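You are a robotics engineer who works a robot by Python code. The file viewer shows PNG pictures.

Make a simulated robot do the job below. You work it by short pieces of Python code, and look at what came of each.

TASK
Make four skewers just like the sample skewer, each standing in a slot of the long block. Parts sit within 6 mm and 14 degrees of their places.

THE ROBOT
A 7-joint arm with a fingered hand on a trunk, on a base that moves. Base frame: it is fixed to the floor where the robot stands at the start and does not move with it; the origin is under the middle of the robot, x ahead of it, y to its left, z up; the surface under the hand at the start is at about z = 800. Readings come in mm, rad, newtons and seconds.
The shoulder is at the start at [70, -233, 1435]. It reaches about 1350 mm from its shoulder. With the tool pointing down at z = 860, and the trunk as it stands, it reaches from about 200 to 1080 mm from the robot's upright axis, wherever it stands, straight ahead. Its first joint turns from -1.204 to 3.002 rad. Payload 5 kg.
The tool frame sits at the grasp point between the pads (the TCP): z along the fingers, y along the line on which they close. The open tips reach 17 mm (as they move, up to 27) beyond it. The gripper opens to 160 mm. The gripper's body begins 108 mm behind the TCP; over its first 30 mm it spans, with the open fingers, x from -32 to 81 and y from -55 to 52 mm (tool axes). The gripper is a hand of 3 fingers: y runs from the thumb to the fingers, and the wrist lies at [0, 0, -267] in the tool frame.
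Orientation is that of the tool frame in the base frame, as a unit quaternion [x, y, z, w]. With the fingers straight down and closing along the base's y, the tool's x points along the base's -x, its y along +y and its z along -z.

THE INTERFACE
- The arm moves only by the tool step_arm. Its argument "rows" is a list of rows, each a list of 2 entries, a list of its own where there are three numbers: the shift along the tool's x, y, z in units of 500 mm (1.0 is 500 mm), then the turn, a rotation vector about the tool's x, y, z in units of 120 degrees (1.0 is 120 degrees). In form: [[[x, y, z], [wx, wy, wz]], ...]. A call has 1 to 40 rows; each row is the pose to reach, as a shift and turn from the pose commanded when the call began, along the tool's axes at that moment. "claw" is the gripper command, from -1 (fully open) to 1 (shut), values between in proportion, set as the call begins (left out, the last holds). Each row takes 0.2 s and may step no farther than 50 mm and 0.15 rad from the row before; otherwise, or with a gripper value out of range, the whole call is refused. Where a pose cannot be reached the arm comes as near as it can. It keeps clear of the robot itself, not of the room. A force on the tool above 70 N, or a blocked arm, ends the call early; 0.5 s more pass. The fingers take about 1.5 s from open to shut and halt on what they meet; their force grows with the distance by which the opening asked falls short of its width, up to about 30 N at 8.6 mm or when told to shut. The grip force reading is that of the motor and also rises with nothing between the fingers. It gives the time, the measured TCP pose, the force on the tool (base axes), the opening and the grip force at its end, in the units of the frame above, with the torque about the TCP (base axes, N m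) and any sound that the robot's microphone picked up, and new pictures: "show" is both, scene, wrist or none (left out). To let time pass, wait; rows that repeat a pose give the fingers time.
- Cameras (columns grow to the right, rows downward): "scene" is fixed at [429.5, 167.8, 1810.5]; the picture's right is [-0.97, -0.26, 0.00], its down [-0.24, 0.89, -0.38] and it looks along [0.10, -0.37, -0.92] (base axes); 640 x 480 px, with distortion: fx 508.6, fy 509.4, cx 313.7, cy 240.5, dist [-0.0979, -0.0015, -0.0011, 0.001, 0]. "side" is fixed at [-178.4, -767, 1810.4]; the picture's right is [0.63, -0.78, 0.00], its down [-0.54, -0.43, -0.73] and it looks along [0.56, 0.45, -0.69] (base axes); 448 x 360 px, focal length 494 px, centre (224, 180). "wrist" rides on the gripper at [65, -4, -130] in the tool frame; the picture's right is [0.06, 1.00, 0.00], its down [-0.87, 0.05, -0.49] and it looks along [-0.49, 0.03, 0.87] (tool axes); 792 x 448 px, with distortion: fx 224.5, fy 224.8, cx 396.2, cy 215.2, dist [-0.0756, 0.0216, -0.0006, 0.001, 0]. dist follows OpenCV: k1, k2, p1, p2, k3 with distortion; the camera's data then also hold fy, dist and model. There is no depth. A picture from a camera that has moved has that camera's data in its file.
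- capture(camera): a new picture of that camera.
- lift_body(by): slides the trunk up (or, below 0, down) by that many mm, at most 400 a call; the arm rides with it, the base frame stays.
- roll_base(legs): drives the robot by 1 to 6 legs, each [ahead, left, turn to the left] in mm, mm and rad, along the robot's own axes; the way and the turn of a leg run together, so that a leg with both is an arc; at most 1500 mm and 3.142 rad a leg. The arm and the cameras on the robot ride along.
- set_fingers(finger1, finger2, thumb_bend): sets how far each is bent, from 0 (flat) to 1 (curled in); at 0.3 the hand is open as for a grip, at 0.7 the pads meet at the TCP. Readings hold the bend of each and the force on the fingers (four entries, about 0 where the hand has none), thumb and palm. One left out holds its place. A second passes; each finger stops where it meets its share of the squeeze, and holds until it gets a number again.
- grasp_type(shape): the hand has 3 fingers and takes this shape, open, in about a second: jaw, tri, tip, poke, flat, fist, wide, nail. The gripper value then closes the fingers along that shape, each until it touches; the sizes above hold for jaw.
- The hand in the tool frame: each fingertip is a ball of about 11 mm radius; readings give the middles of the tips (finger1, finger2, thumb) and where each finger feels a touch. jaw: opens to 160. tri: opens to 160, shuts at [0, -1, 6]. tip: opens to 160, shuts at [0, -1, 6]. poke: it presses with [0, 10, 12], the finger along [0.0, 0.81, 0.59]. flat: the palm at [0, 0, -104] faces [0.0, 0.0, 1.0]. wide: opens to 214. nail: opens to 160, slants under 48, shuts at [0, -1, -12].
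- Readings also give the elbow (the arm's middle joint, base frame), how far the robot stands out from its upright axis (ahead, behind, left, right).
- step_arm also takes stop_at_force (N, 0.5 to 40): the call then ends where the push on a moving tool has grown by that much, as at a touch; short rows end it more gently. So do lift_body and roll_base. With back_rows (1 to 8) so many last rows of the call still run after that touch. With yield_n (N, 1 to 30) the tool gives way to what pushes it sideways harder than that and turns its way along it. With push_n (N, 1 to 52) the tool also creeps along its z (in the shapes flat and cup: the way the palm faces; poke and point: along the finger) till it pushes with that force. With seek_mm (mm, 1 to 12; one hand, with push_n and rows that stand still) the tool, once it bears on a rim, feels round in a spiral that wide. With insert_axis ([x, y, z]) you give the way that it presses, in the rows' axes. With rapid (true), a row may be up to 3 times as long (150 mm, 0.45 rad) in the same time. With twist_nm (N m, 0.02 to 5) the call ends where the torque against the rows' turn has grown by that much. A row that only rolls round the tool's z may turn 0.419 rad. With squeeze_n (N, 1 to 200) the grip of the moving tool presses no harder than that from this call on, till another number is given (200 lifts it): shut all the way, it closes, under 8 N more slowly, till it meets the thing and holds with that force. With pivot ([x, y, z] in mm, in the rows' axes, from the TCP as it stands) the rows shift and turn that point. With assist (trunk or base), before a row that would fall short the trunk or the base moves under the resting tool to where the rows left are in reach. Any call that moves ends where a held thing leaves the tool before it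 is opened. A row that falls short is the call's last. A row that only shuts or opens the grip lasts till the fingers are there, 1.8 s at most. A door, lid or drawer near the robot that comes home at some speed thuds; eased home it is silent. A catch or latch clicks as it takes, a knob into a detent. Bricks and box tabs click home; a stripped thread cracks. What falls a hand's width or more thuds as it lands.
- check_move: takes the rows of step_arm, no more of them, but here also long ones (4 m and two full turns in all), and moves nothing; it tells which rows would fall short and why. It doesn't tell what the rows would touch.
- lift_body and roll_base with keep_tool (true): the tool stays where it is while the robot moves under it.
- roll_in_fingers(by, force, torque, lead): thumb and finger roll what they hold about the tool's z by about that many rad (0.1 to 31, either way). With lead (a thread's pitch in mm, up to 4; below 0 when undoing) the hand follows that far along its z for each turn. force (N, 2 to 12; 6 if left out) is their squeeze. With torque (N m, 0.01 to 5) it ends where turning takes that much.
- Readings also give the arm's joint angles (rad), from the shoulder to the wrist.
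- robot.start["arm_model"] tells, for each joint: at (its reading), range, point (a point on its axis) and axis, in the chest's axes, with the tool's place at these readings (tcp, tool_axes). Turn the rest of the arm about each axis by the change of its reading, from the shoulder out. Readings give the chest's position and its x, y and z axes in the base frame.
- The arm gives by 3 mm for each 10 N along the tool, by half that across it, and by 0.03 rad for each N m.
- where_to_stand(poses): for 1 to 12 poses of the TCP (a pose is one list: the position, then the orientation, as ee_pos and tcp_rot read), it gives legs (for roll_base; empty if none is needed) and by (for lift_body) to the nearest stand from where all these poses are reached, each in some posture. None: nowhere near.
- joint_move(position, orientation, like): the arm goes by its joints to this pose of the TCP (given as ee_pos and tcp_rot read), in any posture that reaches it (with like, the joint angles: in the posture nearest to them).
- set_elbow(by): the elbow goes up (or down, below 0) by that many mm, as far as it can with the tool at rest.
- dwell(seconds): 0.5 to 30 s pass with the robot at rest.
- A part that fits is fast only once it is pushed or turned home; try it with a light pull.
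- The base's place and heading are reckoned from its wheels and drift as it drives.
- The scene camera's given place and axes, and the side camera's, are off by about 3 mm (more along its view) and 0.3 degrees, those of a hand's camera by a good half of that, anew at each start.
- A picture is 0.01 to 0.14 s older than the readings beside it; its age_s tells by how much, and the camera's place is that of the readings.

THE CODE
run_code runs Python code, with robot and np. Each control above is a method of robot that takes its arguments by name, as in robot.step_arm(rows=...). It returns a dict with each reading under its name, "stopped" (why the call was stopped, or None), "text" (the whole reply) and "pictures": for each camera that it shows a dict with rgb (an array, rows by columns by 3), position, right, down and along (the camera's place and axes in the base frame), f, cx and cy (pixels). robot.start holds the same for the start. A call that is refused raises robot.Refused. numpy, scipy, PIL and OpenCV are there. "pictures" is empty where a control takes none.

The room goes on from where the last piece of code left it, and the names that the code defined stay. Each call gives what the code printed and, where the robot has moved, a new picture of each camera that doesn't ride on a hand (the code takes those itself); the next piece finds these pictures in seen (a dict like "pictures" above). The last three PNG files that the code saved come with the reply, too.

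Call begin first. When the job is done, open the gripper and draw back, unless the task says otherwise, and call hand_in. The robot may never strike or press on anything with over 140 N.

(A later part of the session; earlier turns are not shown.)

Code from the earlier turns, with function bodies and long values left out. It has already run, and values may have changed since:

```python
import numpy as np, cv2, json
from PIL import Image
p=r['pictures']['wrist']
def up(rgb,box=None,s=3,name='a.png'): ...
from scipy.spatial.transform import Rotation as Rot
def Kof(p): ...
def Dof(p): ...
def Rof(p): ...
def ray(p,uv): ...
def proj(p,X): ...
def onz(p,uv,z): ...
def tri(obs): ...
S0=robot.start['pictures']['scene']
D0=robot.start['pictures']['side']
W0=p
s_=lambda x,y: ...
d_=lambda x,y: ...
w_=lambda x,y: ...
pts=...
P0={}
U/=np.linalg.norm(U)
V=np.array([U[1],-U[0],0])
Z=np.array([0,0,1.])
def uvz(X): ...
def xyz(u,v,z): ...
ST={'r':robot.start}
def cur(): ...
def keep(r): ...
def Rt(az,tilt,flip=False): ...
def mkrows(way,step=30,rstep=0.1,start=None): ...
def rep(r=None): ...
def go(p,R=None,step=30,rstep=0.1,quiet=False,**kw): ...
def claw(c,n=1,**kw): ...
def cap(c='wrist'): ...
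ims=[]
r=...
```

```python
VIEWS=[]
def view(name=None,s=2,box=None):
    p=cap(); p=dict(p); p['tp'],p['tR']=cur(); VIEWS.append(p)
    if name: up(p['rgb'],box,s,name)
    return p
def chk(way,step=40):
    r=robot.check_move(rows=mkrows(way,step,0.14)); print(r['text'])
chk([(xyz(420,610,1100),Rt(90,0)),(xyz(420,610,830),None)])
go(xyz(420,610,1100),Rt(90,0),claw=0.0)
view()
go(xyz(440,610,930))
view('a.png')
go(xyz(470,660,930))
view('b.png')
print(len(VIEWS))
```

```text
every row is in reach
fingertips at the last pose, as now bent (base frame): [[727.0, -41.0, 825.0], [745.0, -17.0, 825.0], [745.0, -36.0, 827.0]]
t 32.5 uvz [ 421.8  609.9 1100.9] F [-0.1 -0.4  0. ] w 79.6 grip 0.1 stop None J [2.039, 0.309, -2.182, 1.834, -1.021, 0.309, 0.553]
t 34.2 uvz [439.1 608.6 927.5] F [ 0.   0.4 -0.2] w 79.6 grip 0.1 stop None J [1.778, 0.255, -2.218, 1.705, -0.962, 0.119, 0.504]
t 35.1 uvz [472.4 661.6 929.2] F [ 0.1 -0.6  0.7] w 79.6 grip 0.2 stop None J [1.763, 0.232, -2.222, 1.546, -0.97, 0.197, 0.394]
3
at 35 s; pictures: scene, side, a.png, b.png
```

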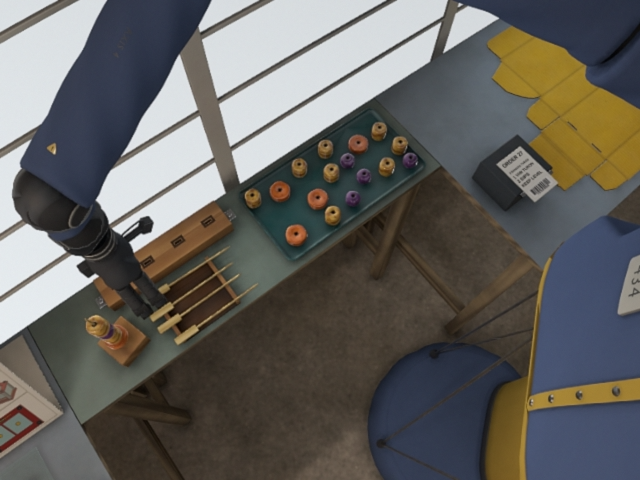

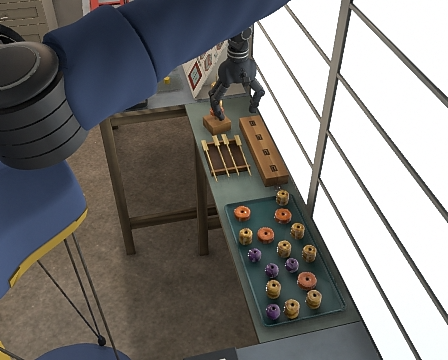

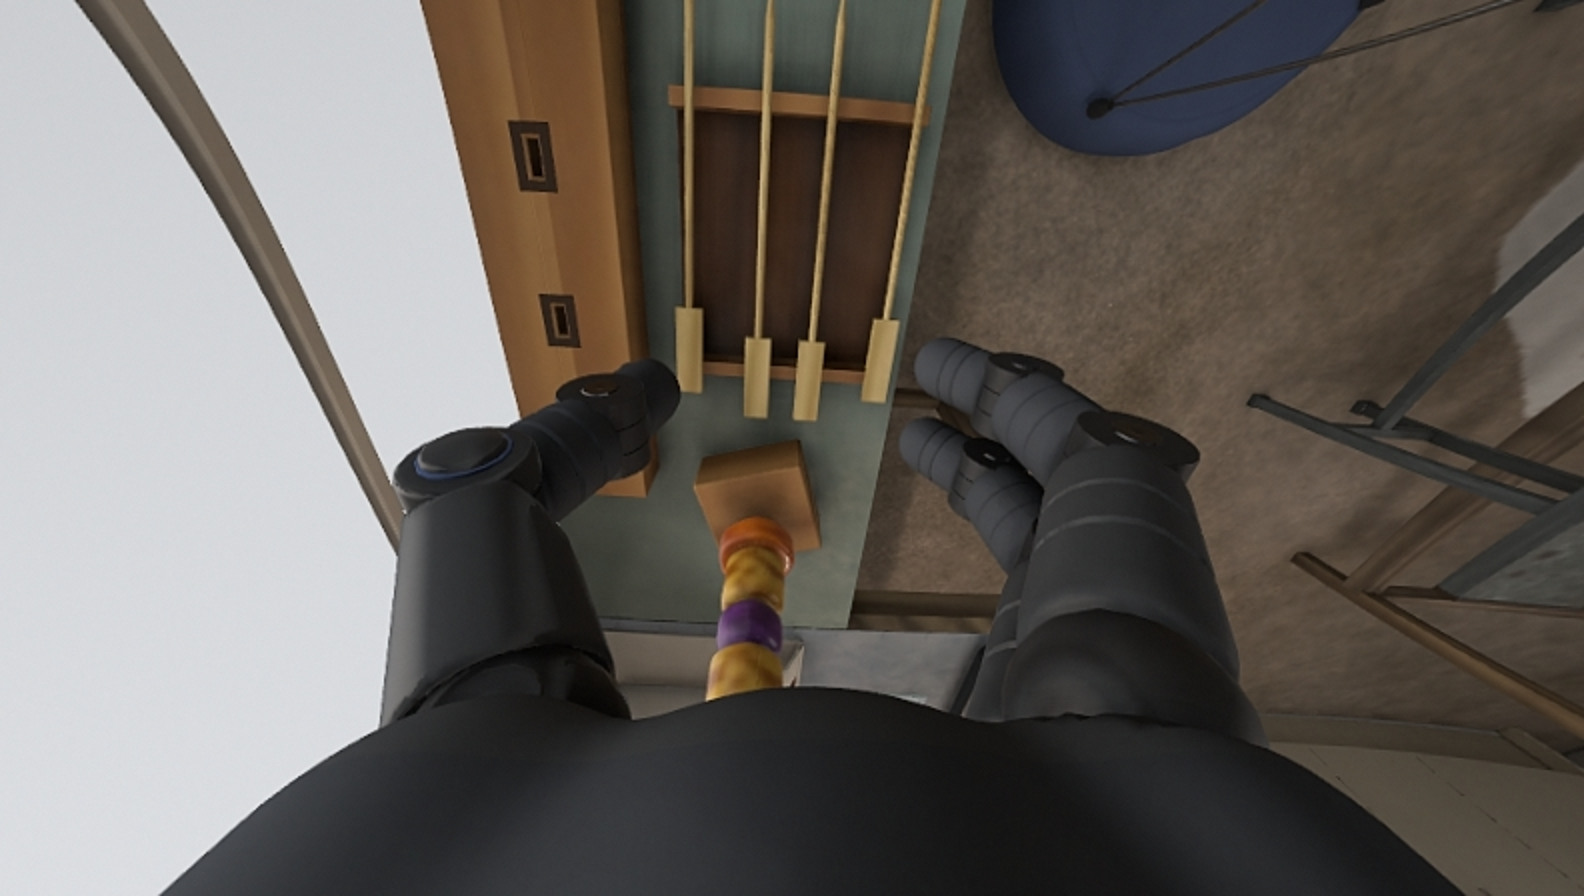

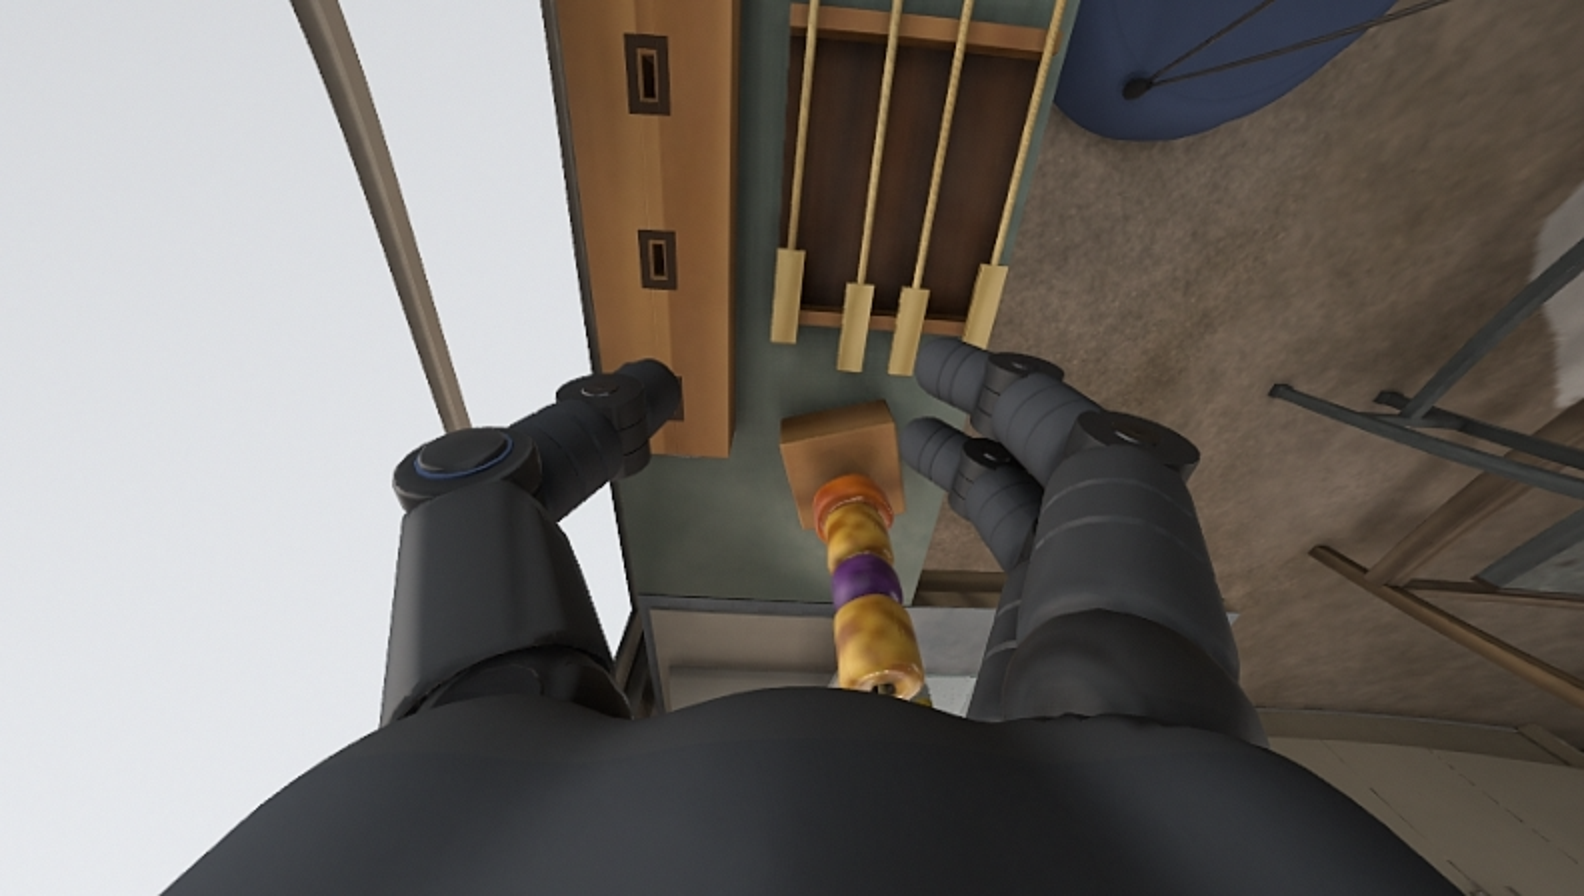

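```python
def err(p,R):
    q,Q=cur(); return uvz(np.array(p)-q),np.degrees(uvz(Rot.from_matrix(R@Q.T).as_rotvec()))
for i in range(3):
    r=keep(robot.dwell(seconds=0.5)); rep()
tp,tR=xyz(400,640,930),Rt(60,20)
rows=mkrows([(tp,tR)],25,0.08)
r=keep(robot.step_arm(rows=rows));print(err(tp,tR))
for i in range(4):
    r=keep(robot.dwell(seconds=0.5)); print(r['time_s'],err(tp,tR))
for i in range(3):
    go(tp,tR,quiet=True); print(err(tp,tR))
    r=keep(robot.dwell(seconds=0.5)); print(r['time_s'],err(tp,tR))
view('a.png')
```

```text
t 35.6 uvz [472.4 661.4 929. ] F [ 0.9  0.5 -0.2] w 79.6 grip 0.1 stop None J [1.763, 0.232, -2.222, 1.548, -0.97, 0.192, 0.396]
t 36.1 uvz [472.2 661.3 929.3] F [-0.9 -0.6 -0.4] w 79.6 grip 0.0 stop None J [1.763, 0.232, -2.222, 1.55, -0.97, 0.192, 0.396]
t 36.6 uvz [472.2 661.3 929.2] F [ 0.3 -0.8  0. ] w 79.6 grip 0.1 stop None J [1.763, 0.232, -2.222, 1.55, -0.97, 0.192, 0.396]
(array([-18.6,  -6.2,  -1.5]), array([-1.4,  6.3, -9.1]))
39.0 (array([-18.6,  -6.3,  -1.8]), array([-1.3,  6.2, -9.3]))
39.5 (array([-18.8,  -6.3,  -1.9]), array([-1.3,  6.2, -9.3]))
40.0 (array([-18.9,  -6.2,  -1.8]), array([-1.3,  6.2, -9.3]))
40.5 (array([-18.9,  -6.2,  -1.7]), array([-1.3,  6.2, -9.3]))
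t 41.4 uvz [415.9 641.3 932.1] F [0.3 0.1 0.6] w 79.6 grip 0.1 stop stopped in row 2: the arm was blocked; the commanded pose is now the measured one J [1.745, 0.449, -2.169, 1.88, -0.869, -0.223, 0.845]
(array([-15.9,  -1.3,  -2.1]), array([-0.8,  4.7, -6.6]))
41.9 (array([-15.8,  -1.4,  -2.1]), array([-0.8,  4.7, -6.6]))
t 43.3 uvz [411.  640.1 930.9] F [-0.5 -0.2 -0.3] w 79.6 grip 0.0 stop stopped in row 2: the arm was blocked; the commanded pose is now the measured one J [1.747, 0.457, -2.176, 1.895, -0.855, -0.246, 0.871]
(array([-11. ,  -0.1,  -0.9]), array([-0.7,  3.6, -5.4]))
43.8 (array([-10.9,   0.2,  -1.2]), array([-0.7,  3.6, -5.3]))
t 45.4 uvz [410.7 639.2 930.4] F [0.1 0.2 0.5] w 79.6 grip 0.1 stop stopped in row 2: the arm was blocked; the commanded pose is now the measured one J [1.815, 0.415, -2.276, 1.92, -0.77, -0.237, 0.929]
(array([-10.7,   0.8,  -0.4]), array([-0.6,  3.1, -4.7]))
45.9 (array([-10.8,   1. ,  -0.6]), array([-0.6,  3.1, -4.7]))
at 46 s; pictures: scene, side, a.png
```

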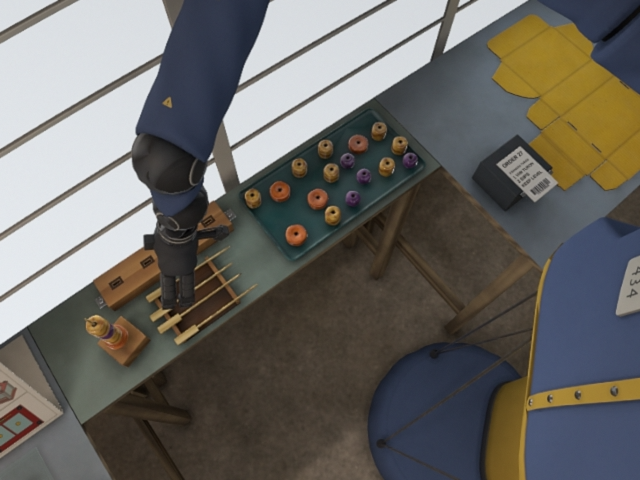

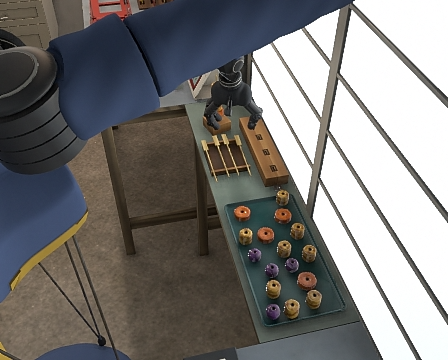

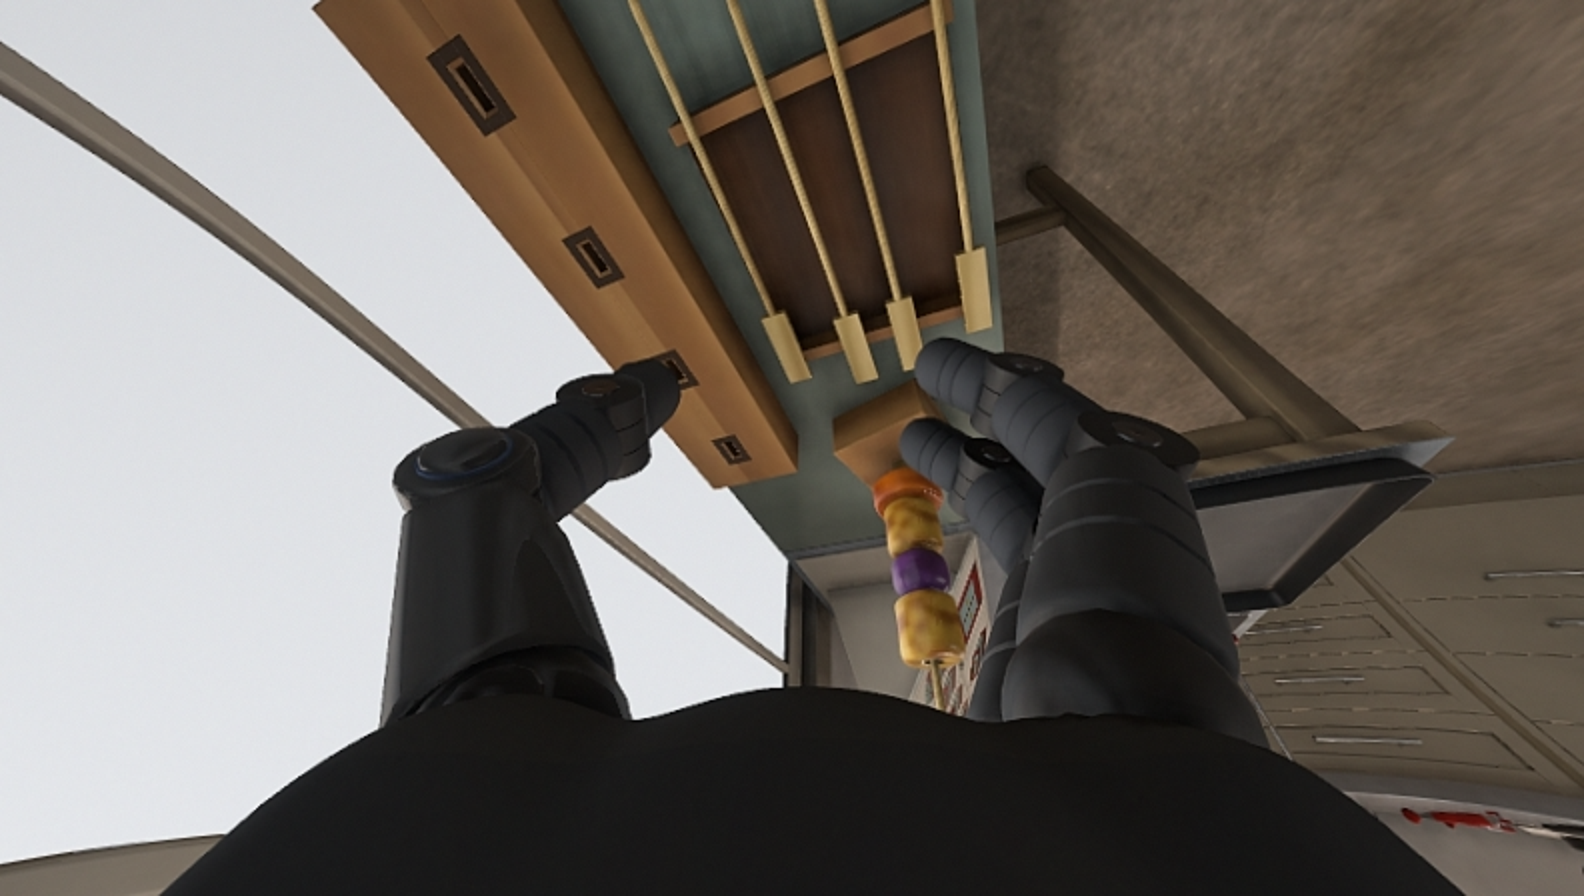

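```python
print(ST['r']['text']); print(uvz(ST['r']['elbow']))
AM=robot.start['arm_model']
def fk(J,r=None):
    r=r or ST['r']
    C=np.array(r['chest axes']).T; c=np.array(r['chest position'])
    Rr=np.eye(3);t=np.zeros(3);pts=[]
    for i in range(7):
        pt=Rr@np.array(AM['point'][i])+t; ax=Rr@np.array(AM['axis'][i]); ax/=np.linalg.norm(ax); pts.append(pt)
        Q=Rot.from_rotvec(ax*(J[i]-AM['at'][i])).as_matrix()
        Rr=Q@Rr; t=Q@(t-pt)+pt
    pts.append(Rr@np.array(AM['tcp'])+t)
    return np.array([C@q+c for q in pts]),C@Rr@np.array(AM['tool_axes']).T
for q in fk(ST['r']['joint angles'])[0]: print(uvz(q))
for J in [[2.039, 0.309, -2.182, 1.834, -1.021, 0.309, 0.553],[1.763, 0.232, -2.222, 1.55, -0.97, 0.192, 0.396],[1.745, 0.449, -2.169, 1.88, -0.869, -0.223, 0.845],[1.747, 0.457, -2.176, 1.895, -0.855, -0.246, 0.871]]:
    print([uvz(q) for q in fk(J)[0][[3,4]]])
chk([(tp,tR)])
```

```text
time_s: 45.9
ee_pos: [757.4, -58.5, 930.6]
tcp_rot: [-0.237, 0.96, 0.028, 0.145]
ft_force: [-0.2, 0.5, 0.8]
mean force: [0.47, -0.04, -0.18]
wrist_torque: [0.01, 0.03, 0.02]
width: 79.6
finger_force: 0.2
shape: jaw
bend: [0.5, 0.5, 0.5]
finger forces: [0.0, 0.0, 0.0, 0.0, 0.0, 0.0]
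fingertips: [[15.3, 50.3, 6.4], [-15.0, 49.4, 5.8], [-0.1, -52.6, 5.7]]
joint angles: [1.813, 0.414, -2.274, 1.918, -0.77, -0.236, 0.927]
elbow: [587.1, -434.8, 1534.6]
trunk travel left (down, up): [-822.0, 118.0]
robot x, y, heading: [1.0, 1.2, 0.002]
stands out: [801.0, 280.0, 280.0, 531.0]
chest position: [8.0, -5.3, 1430.8]
chest axes: [[1.0, 0.0001, -0.005], [0.0, 1.0, 0.003], [0.005, -0.003, 1.0]]
stops so far: 4
[   8.1  730.5 1534.6]
[ -75.3  145.4 1431.3]
[-145.4  198.5 1431.1]
[-109.   358.8 1468.1]
[   7.2  730.5 1533.5]
[ 325.8  601.8 1281.8]
[ 340.   595.8 1188.8]
[ 354.3  603.6 1136.3]
[409.5 633.8 934.1]
[array([  41. ,  679. , 1657.5]), array([ 403.9,  578.4, 1458.5])]
[array([ 105.6,  695.4, 1514.4]), array([ 460.9,  638.8, 1286.4])]
[array([  -6.2,  739.5, 1500.1]), array([ 336.2,  611.5, 1281.4])]
[array([ -10.7,  740.6, 1500.6]), array([ 329.4,  610.2, 1279.8])]
every row is in reach
fingertips at the last pose, as now bent (base frame): [[721.0, -26.0, 919.0], [747.0, -15.0, 930.0], [773.0, -115.0, 926.0]]
at 46 s; pictures: scene, side
```

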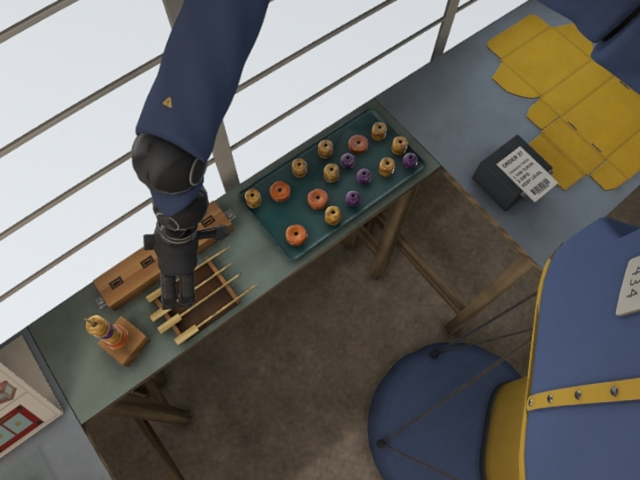

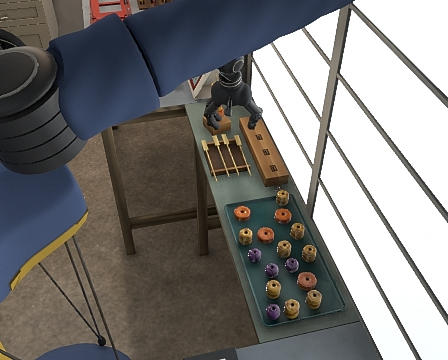

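```python
for uv in [(1255,400),(1360,408),(1300,557),(1584,600),(1584,200),(1100,155),(1300,720)]:
    print(uv,uvz(onz(VIEWS[1],w_(*uv),0)))
r=keep(robot.set_elbow(by=80)); print(r['stopped'],uvz(r['elbow']))
go(xyz(440,560,1080),Rt(70,0),step=20); print(uvz(ST['r']['elbow']))
go(xyz(470,430,1100),Rt(90,0),step=20); print(uvz(ST['r']['elbow']))
p=view('a.png')
im=np.ascontiguousarray(p['rgb']).copy()
for cu,cv_,col in [(0,0,(0,255,0)),(300,-10,(255,0,0))]:
    for a in np.linspace(0,2*np.pi,60):
        X=xyz(cu+280*np.cos(a),cv_+280*np.sin(a),0)
        q=proj(p,X); cv2.circle(im,(int(q[0]),int(q[1])),1,col,-1)
up(im,None,2,'a.png')
```

```text
(1255, 400) [ 796.3 -685.6    0. ]
(1360, 408) [  802.8 -1002.      0. ]
(1300, 557) [ 1366.4 -1204.7     0. ]
(1584, 600) [ 1485.  -2206.5     0. ]
(1584, 200) [  316.3 -1052.4     0. ]
(1100, 155) [271.4 -23.2   0. ]
(1300, 720) [ 2386.  -1888.6     0. ]
None [  73.3  683.1 1615.3]
t 49.6 uvz [ 439.9  558.9 1080.5] F [0.2 0.6 0. ] w 79.6 grip 0.0 stop None J [2.023, 0.244, -2.171, 1.864, -0.991, 0.281, 0.997]
[  76.8  665.5 1652.9]
t 51.5 uvz [ 469.2  432.9 1100.4] F [-0.1  0.4  0.3] w 79.6 grip 0.1 stop None J [2.063, 0.093, -2.093, 1.944, -0.974, 0.291, 0.885]
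[ 145.4  612.7 1681.1]
at 52 s; pictures: scene, side, a.png
```

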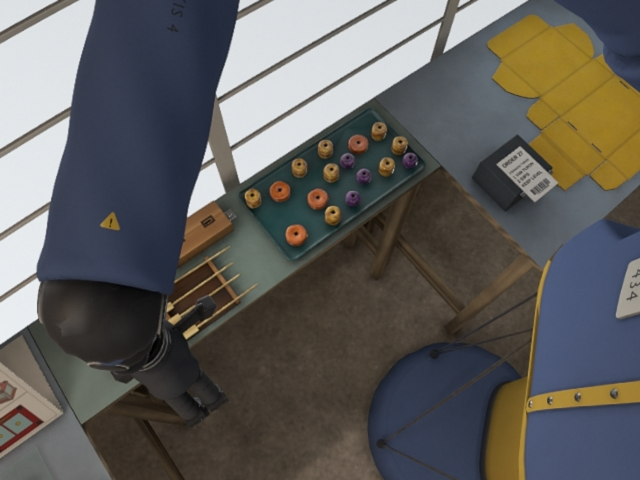

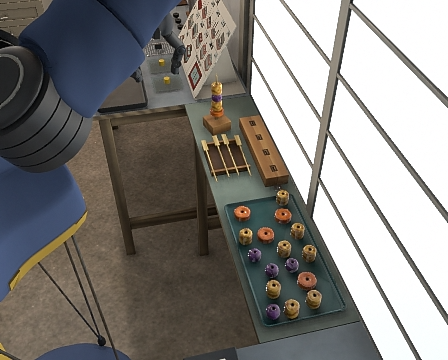

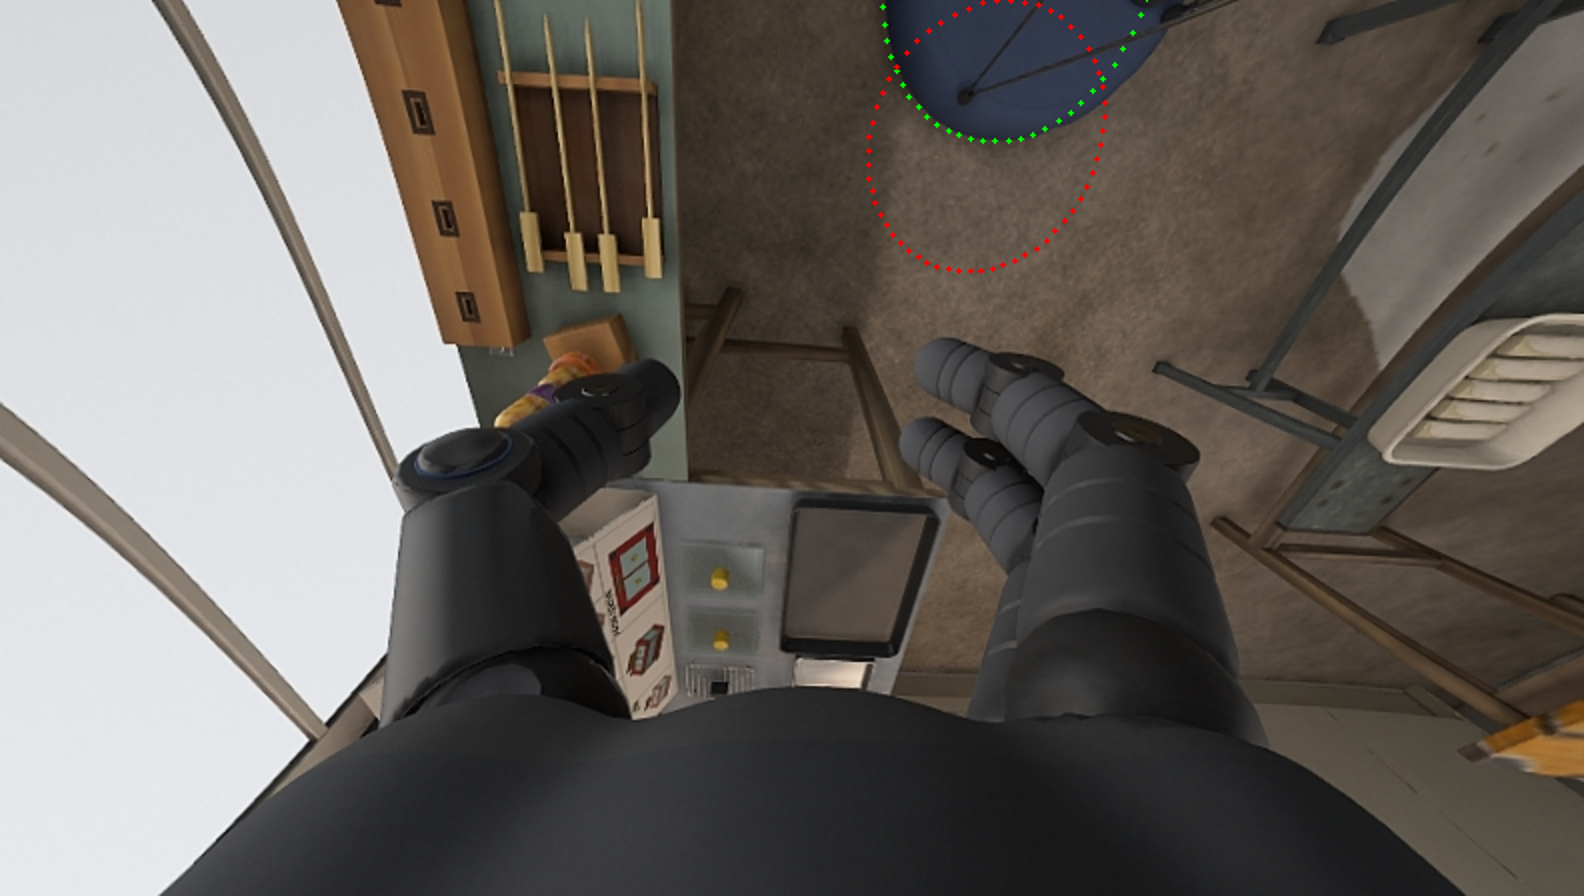

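```python
r=keep(robot.roll_base(legs=[[0,0,-np.radians(27)],[23,300,0]]))
print(r['text'])
for q in fk(r['joint angles'])[0]: print(uvz(q))
p=view('a.png')
for k in ['s2','s3','s4','h1','h4']: print(k,proj(p,P0[k])*2)
```

```text
time_s: 55.1
ee_pos: [770.6, 74.8, 1100.0]
tcp_rot: [-0.225, 0.974, -0.002, -0.001]
ft_force: [-0.6, -0.8, 0.2]
wrist_torque: [0.05, -0.02, 0.01]
width: 79.6
finger_force: 0.0
shape: jaw
bend: [0.5, 0.5, 0.5]
finger forces: [0.0, 0.0, 0.0, 0.0, 0.0, 0.1]
fingertips: [[15.3, 50.3, 6.4], [-15.0, 49.4, 5.8], [-0.1, -52.6, 5.7]]
joint angles: [2.063, 0.093, -2.093, 1.943, -0.974, 0.293, 0.883]
elbow: [556.9, -225.4, 1680.3]
trunk travel left (down, up): [-821.0, 119.0]
robot x, y, heading: [156.8, 259.5, -0.474]
stands out: [711.0, 280.0, 280.0, 350.0]
chest position: [164.1, 253.4, 1431.2]
chest axes: [[0.8913, -0.4533, -0.0048], [0.4533, 0.8913, 0.0029], [0.0029, -0.0048, 1.0]]
stops so far: 4
[ 171.8   64.4 1431.7]
[  85.3   80.  1431.5]
[  96.   228.2 1510.9]
[ 155.   579.7 1680.9]
[ 517.1  535.8 1461. ]
[ 527.5  561.4 1370.9]
[ 527.2  561.8 1315.9]
[ 526.   563.4 1104.2]
s2 [526.9 164.8]
s3 [580.  255.9]
s4 [626.7 333.8]
h1 [671.9 268.1]
h4 [785.6 214.1]
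at 55 s; pictures: scene, side, a.png
```

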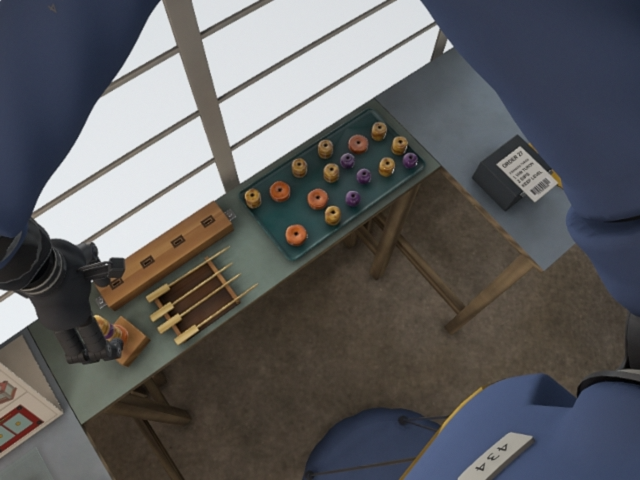

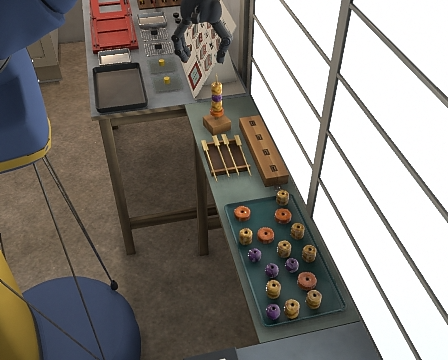

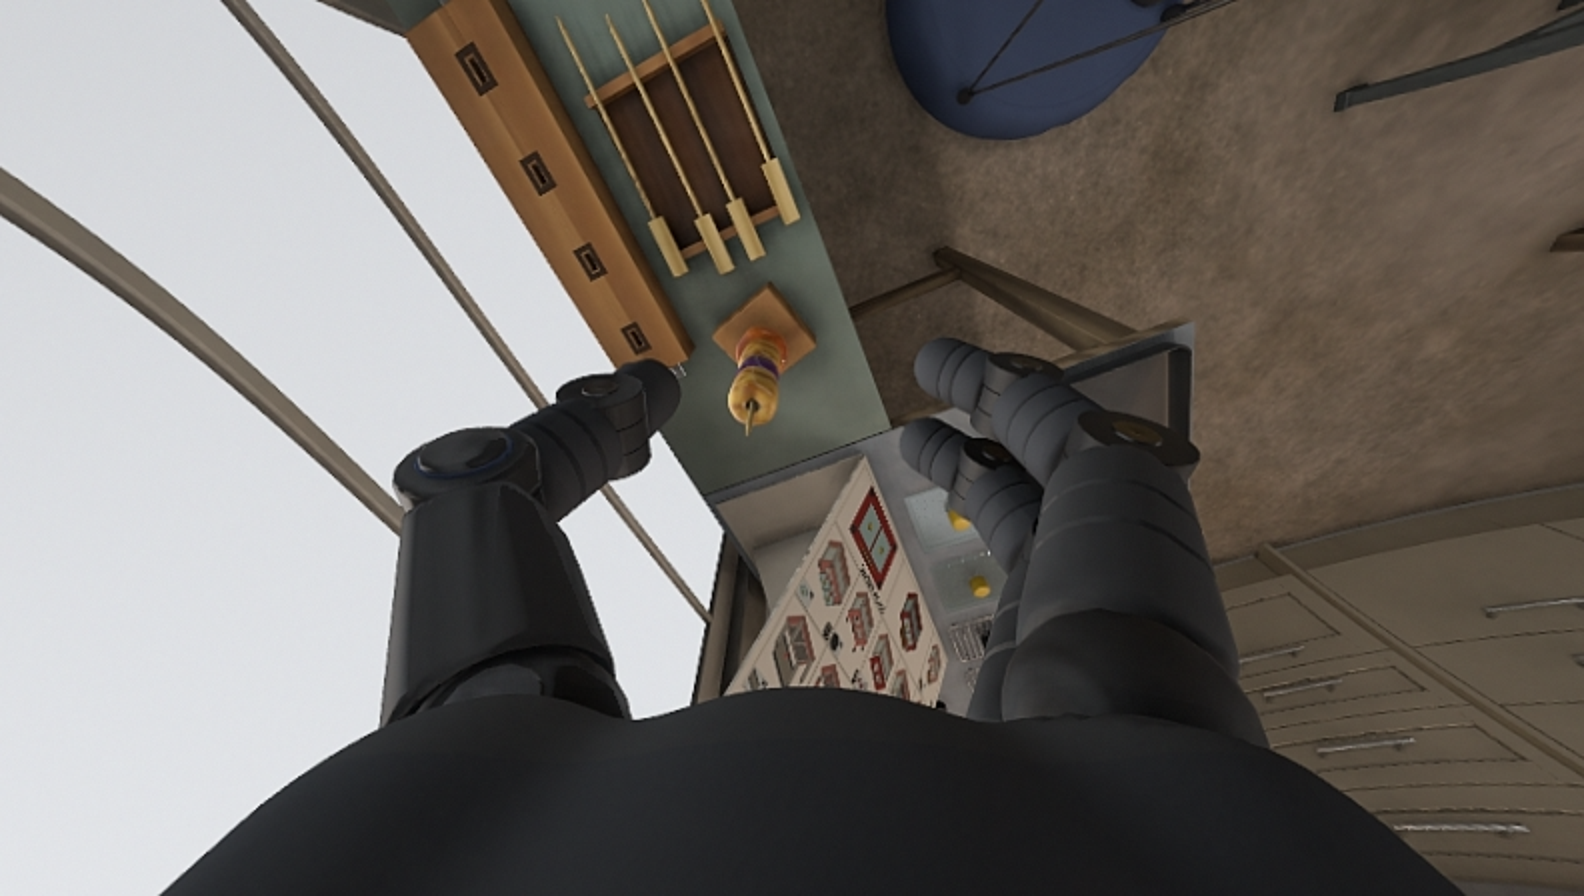

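```python
def rep(r=None):
    r=r or ST['r']
    print('t',r['time_s'],'uvz',uvz(r['ee_pos']),'F',uvz(r['ft_force']),'w',r['width'],'grip',r['finger_force'],'elb',uvz(r['elbow']).round(0),'stop',r['stopped'],'J',r['joint angles'])
class Stop(Exception): pass
def mv(p,R=None,step=25,rstep=0.08,fine=0,tol=0.6,verbose=False,**kw):
    p=np.array(p,float); R=cur()[1] if R is None else R
    rows=mkrows([(p,R)],step,rstep)
    if len(rows)>40:
        q,Q=cur(); mv((p+q)/2,Q@Rot.from_rotvec(Rot.from_matrix(Q.T@R).as_rotvec()/2).as_matrix(),step,rstep,**kw); rows=mkrows([(p,R)],step,rstep)
    r=keep(robot.step_arm(rows=rows,**kw))
    if r['stopped']:
        rep(r)
        if 'stop_at_force' not in kw: raise Stop(r['stopped'])
        return r
    e,a=err(p,R)
    if verbose: print('  err',e,a)
    if np.linalg.norm(e)>8 or np.linalg.norm(a)>4: rep(r); raise Stop('far off %s %s'%(e,a))
    for i in range(fine):
        if np.linalg.norm(e)<tol and np.linalg.norm(a)<0.4: break
        r=keep(robot.step_arm(rows=mkrows([(p,R)],step,rstep)))
        if r['stopped']: rep(r); raise Stop(r['stopped'])
        e,a=err(p,R)
        if verbose: print('  err',e,a)
    return r
VIEWS=[]
for (u,v,z,az,t) in [(440,600,1080,90,0),(440,640,930,90,0),(400,650,930,60,20),(420,690,940,20,25),(400,680,940,-20,20)]:
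    mv(xyz(u,v,z),Rt(az,t),fine=2,verbose=True); rep(); view()
Image.fromarray(np.vstack([np.hstack([VIEWS[i]['rgb'] for i in (1,2)]),np.hstack([VIEWS[i]['rgb'] for i in (3,4)])])).save('a.png')
```

```text
err [0.9 2.5 0.6] [ 0.3 -0.   0.3]
  err [-0.8 -1.1 -1.3] [ 0.1 -0.1 -0.2]
  err [-1.7  1.   1. ] [-0.3  0.4 -0.3]
t 57.9 uvz [ 441.7  599.  1079. ] F [-0.   0.8  0.3] w 79.6 grip 0.1 elb [  90.  581. 1686.] stop None J [2.093, 0.202, -2.217, 2.007, -0.901, 0.26, 0.325]
  err [-0.5 -0.2 -0.7] [0.  0.  0.2]
  err [0.  0.  0.1] [ 0.1 -0.1  0.2]
t 60.4 uvz [440.  640.  929.9] F [-0.1 -0.   0.1] w 79.6 grip 0.0 elb [  96.  633. 1544.] stop None J [1.817, 0.209, -2.232, 1.841, -0.927, 0.077, 0.187]
  err [-0.3 -2.4  1. ] [ 0.   0.2 -0.1]
  err [ 1.2  0.  -1.3] [ 0.3 -0.2 -0.1]
  err [-0.2  1.5  0.2] [-0.6 -0.2 -0.1]
t 63.6 uvz [400.2 648.5 929.8] F [0.3 0.2 0.8] w 79.6 grip 0.1 elb [ -69.  616. 1494.] stop None J [1.735, 0.51, -2.183, 2.037, -0.728, -0.279, 0.527]
  err [-0.2 -0.6  1.1] [0.  0.  0.2]
  err [0.  0.2 0.1] [0.  0.  0.2]
t 66.3 uvz [420.  689.8 939.9] F [0.1 0.3 0.1] w 79.6 grip 0.0 elb [  12.  634. 1489.] stop None J [1.71, 0.368, -2.126, 2.005, -0.981, -0.52, 1.386]
  err [-0.1 -0.5 -0.3] [ 0.3  0.2 -0.1]
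t 68.6 uvz [400.1 680.5 940.3] F [-0.1 -0.2 -0.4] w 79.6 grip 0.1 elb [  84.  638. 1491.] stop None J [1.698, 0.239, -2.094, 1.901, -1.269, -0.337, 2.182]
at 69 s; pictures: scene, side, a.png
```

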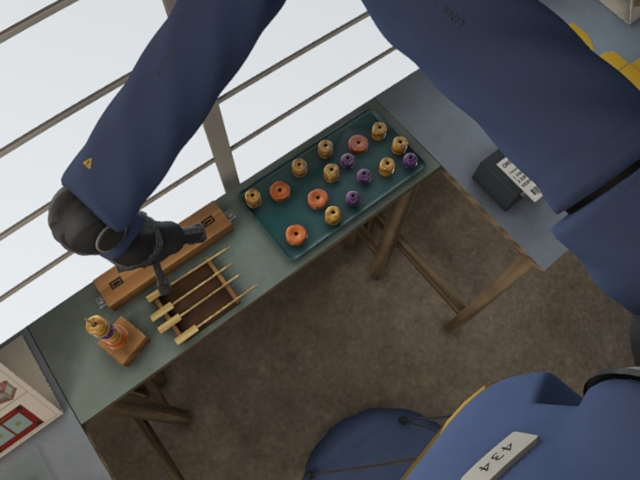

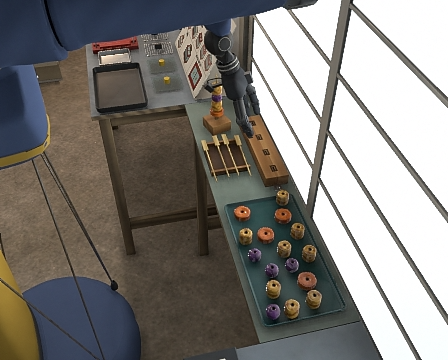

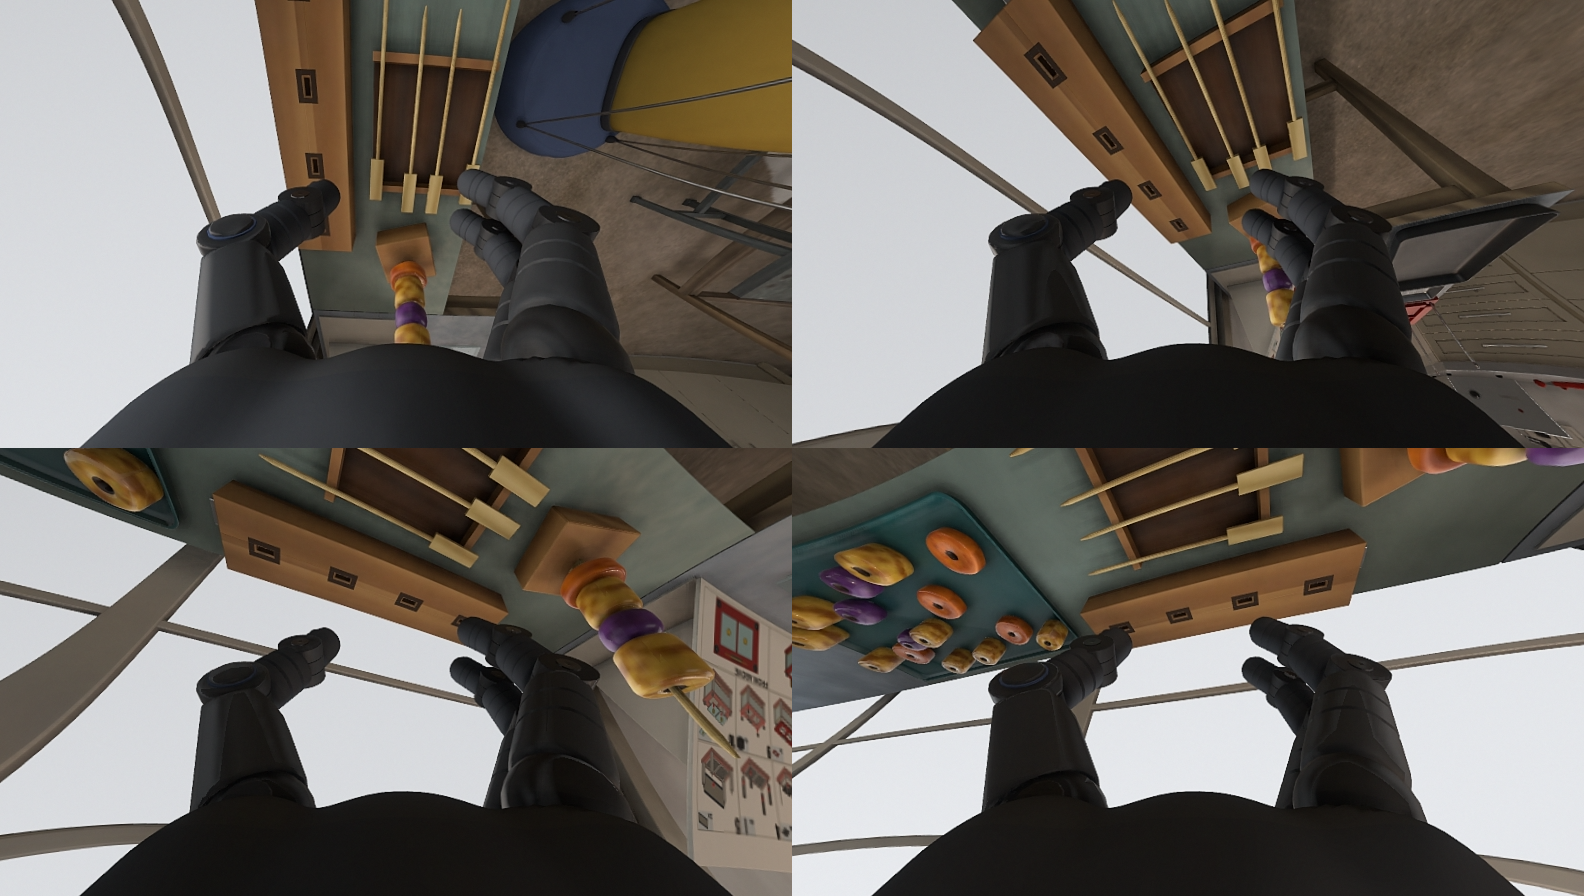

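```python
chk([(xyz(380,640,960),Rt(90,0)),(xyz(370,660,960),Rt(180,0)),(xyz(370,700,950),Rt(0,45,True)),(xyz(370,700,930),Rt(0,90,True))])
mv(xyz(380,640,960),Rt(90,0));view()
mv(xyz(380,640,940),Rt(135,0));view()
mv(xyz(380,660,940),Rt(180,0));view();rep()
mv(xyz(390,680,920),Rt(0,40,True));view();rep()
chk([(xyz(400,700,930),Rt(0,90,True)),(xyz(295,720,885),None),(xyz(444,720,885),None),(xyz(520,720,885),Rt(35,90,True))])
Image.fromarray(np.vstack([np.hstack([VIEWS[i]['rgb'] for i in (5,6)]),np.hstack([VIEWS[i]['rgb'] for i in (7,8)])])).save('a.png')
```

```text
would fall short: row 24, 25, 26, 27, 28, 29, 30, 31, 32, 33, 34, 35, 36, 37, 38 (row 24: joint 5, 7 at its end (1 is at the shoulder); short by 1.0 mm and 2.182 rad; another posture of the arm reaches the last pose; with assist the robot looks for a place from which the rows are in reach)
fingertips at the last pose, as now bent (base frame): [[756.0, -172.0, 946.0], [757.0, -171.0, 916.0], [817.0, -89.0, 931.0]]
t 78.8 uvz [380.  661.6 941.3] F [-0.7  0.4 -0.4] w 79.6 grip 0.1 elb [  29.  630. 1544.] stop None J [1.798, 0.333, -2.213, 1.864, -0.97, 0.052, -1.489]
t 81.7 uvz [390.5 680.6 920. ] F [ 0.6 -0.3  0.3] w 79.6 grip 0.1 elb [ 121.  638. 1480.] stop None J [1.677, 0.164, -2.271, 2.037, -1.262, -0.826, -1.007]
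would fall short: row 3, 4, 5, 6, 7, 8, 9, 10, 11, 12, 13, 14, 15, 16, 17, 18, 19 (row 3: joint 3, 5 at its end (1 is at the shoulder); short by 1.0 mm and 0.087 rad; another posture of the arm reaches the last pose; with assist the robot looks for a place from which the rows are in reach)
fingertips at the last pose, as now bent (base frame): [[891.0, -72.0, 900.0], [891.0, -72.0, 870.0], [893.0, 30.0, 885.0]]
at 82 s; pictures: scene, side, a.png
```

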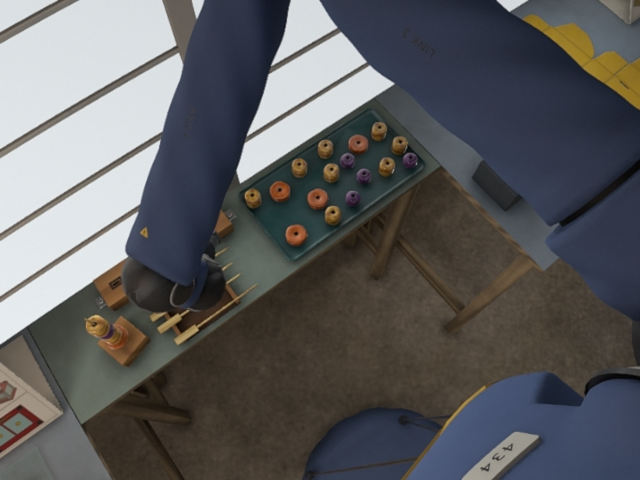

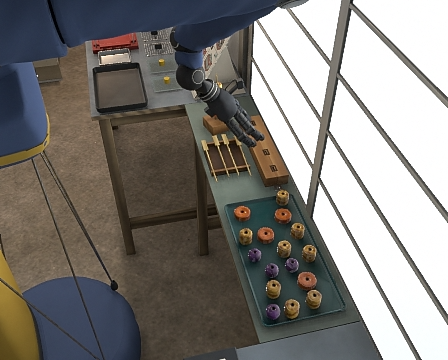

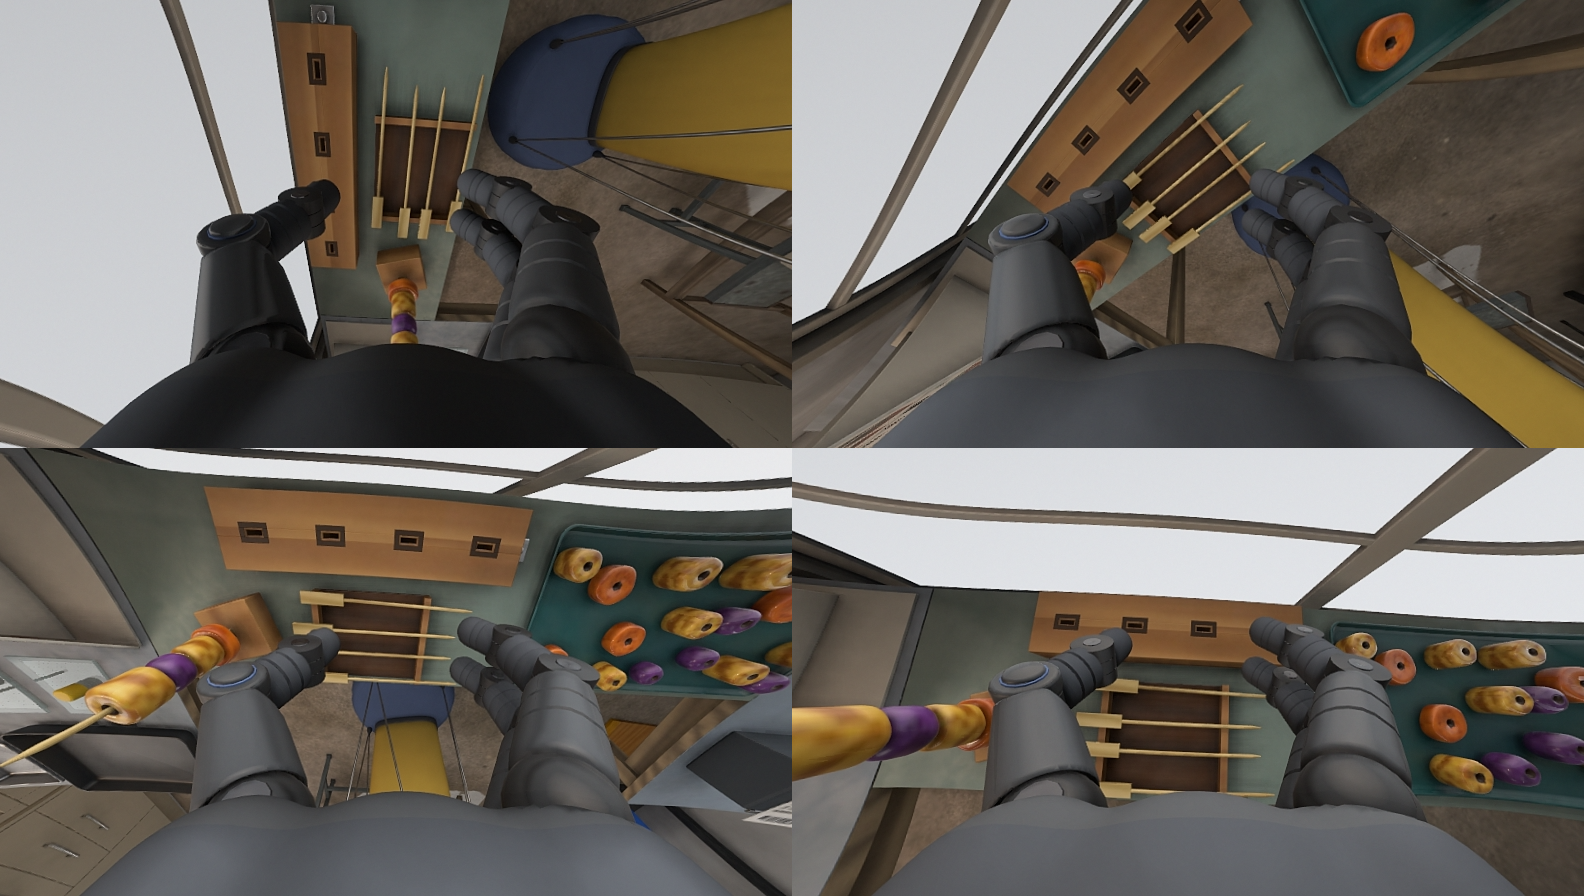

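```python
def ortho(p,u0,u1,v0,v1,z,s=4):
    uu,vv=np.meshgrid(u1-(np.arange(int((u1-u0)*s))+.5)/s,v1-(np.arange(int((v1-v0)*s))+.5)/s)
    X=uu[...,None]*U+vv[...,None]*V+z*Z
    c=(X-np.array(p['position']))@Rof(p).T
    x,y=c[...,0]/c[...,2],c[...,1]/c[...,2]; k1,k2,p1,p2,_=Dof(p); r2=x*x+y*y; g=1+k1*r2+k2*r2*r2
    xd=x*g+2*p1*x*y+p2*(r2+2*x*x); yd=y*g+p1*(r2+2*y*y)+2*p2*x*y
    mx=(p['f']*xd+p['cx']).astype(np.float32); my=(p.get('fy',p['f'])*yd+p['cy']).astype(np.float32)
    mx[c[...,2]<=1]=-10
    return cv2.remap(np.ascontiguousarray(p['rgb']),mx,my,cv2.INTER_CUBIC)
Image.fromarray(np.vstack([ortho(p,260,560,700,740,838,4) for p in VIEWS])).save('a.png')
for p in VIEWS[:3]:
    print(p['tR'].T@(p['position']-p['tp']),np.round(Rof(p)@p['tR'],4).tolist())
```

```text
[  65.1   -5.5 -130.8] [[0.061, 0.9982, 0.0001], [-0.8694, 0.0532, -0.4912], [-0.4902, 0.0298, 0.8711]]
[  64.2   -5.9 -130.2] [[0.0627, 0.998, -0.0014], [-0.8687, 0.0539, -0.4923], [-0.4912, 0.0322, 0.8705]]
[  66.4   -5.  -129.5] [[0.0624, 0.998, 0.0006], [-0.8692, 0.0545, -0.4915], [-0.4905, 0.0302, 0.8708]]
at 82 s; pictures: a.png
```

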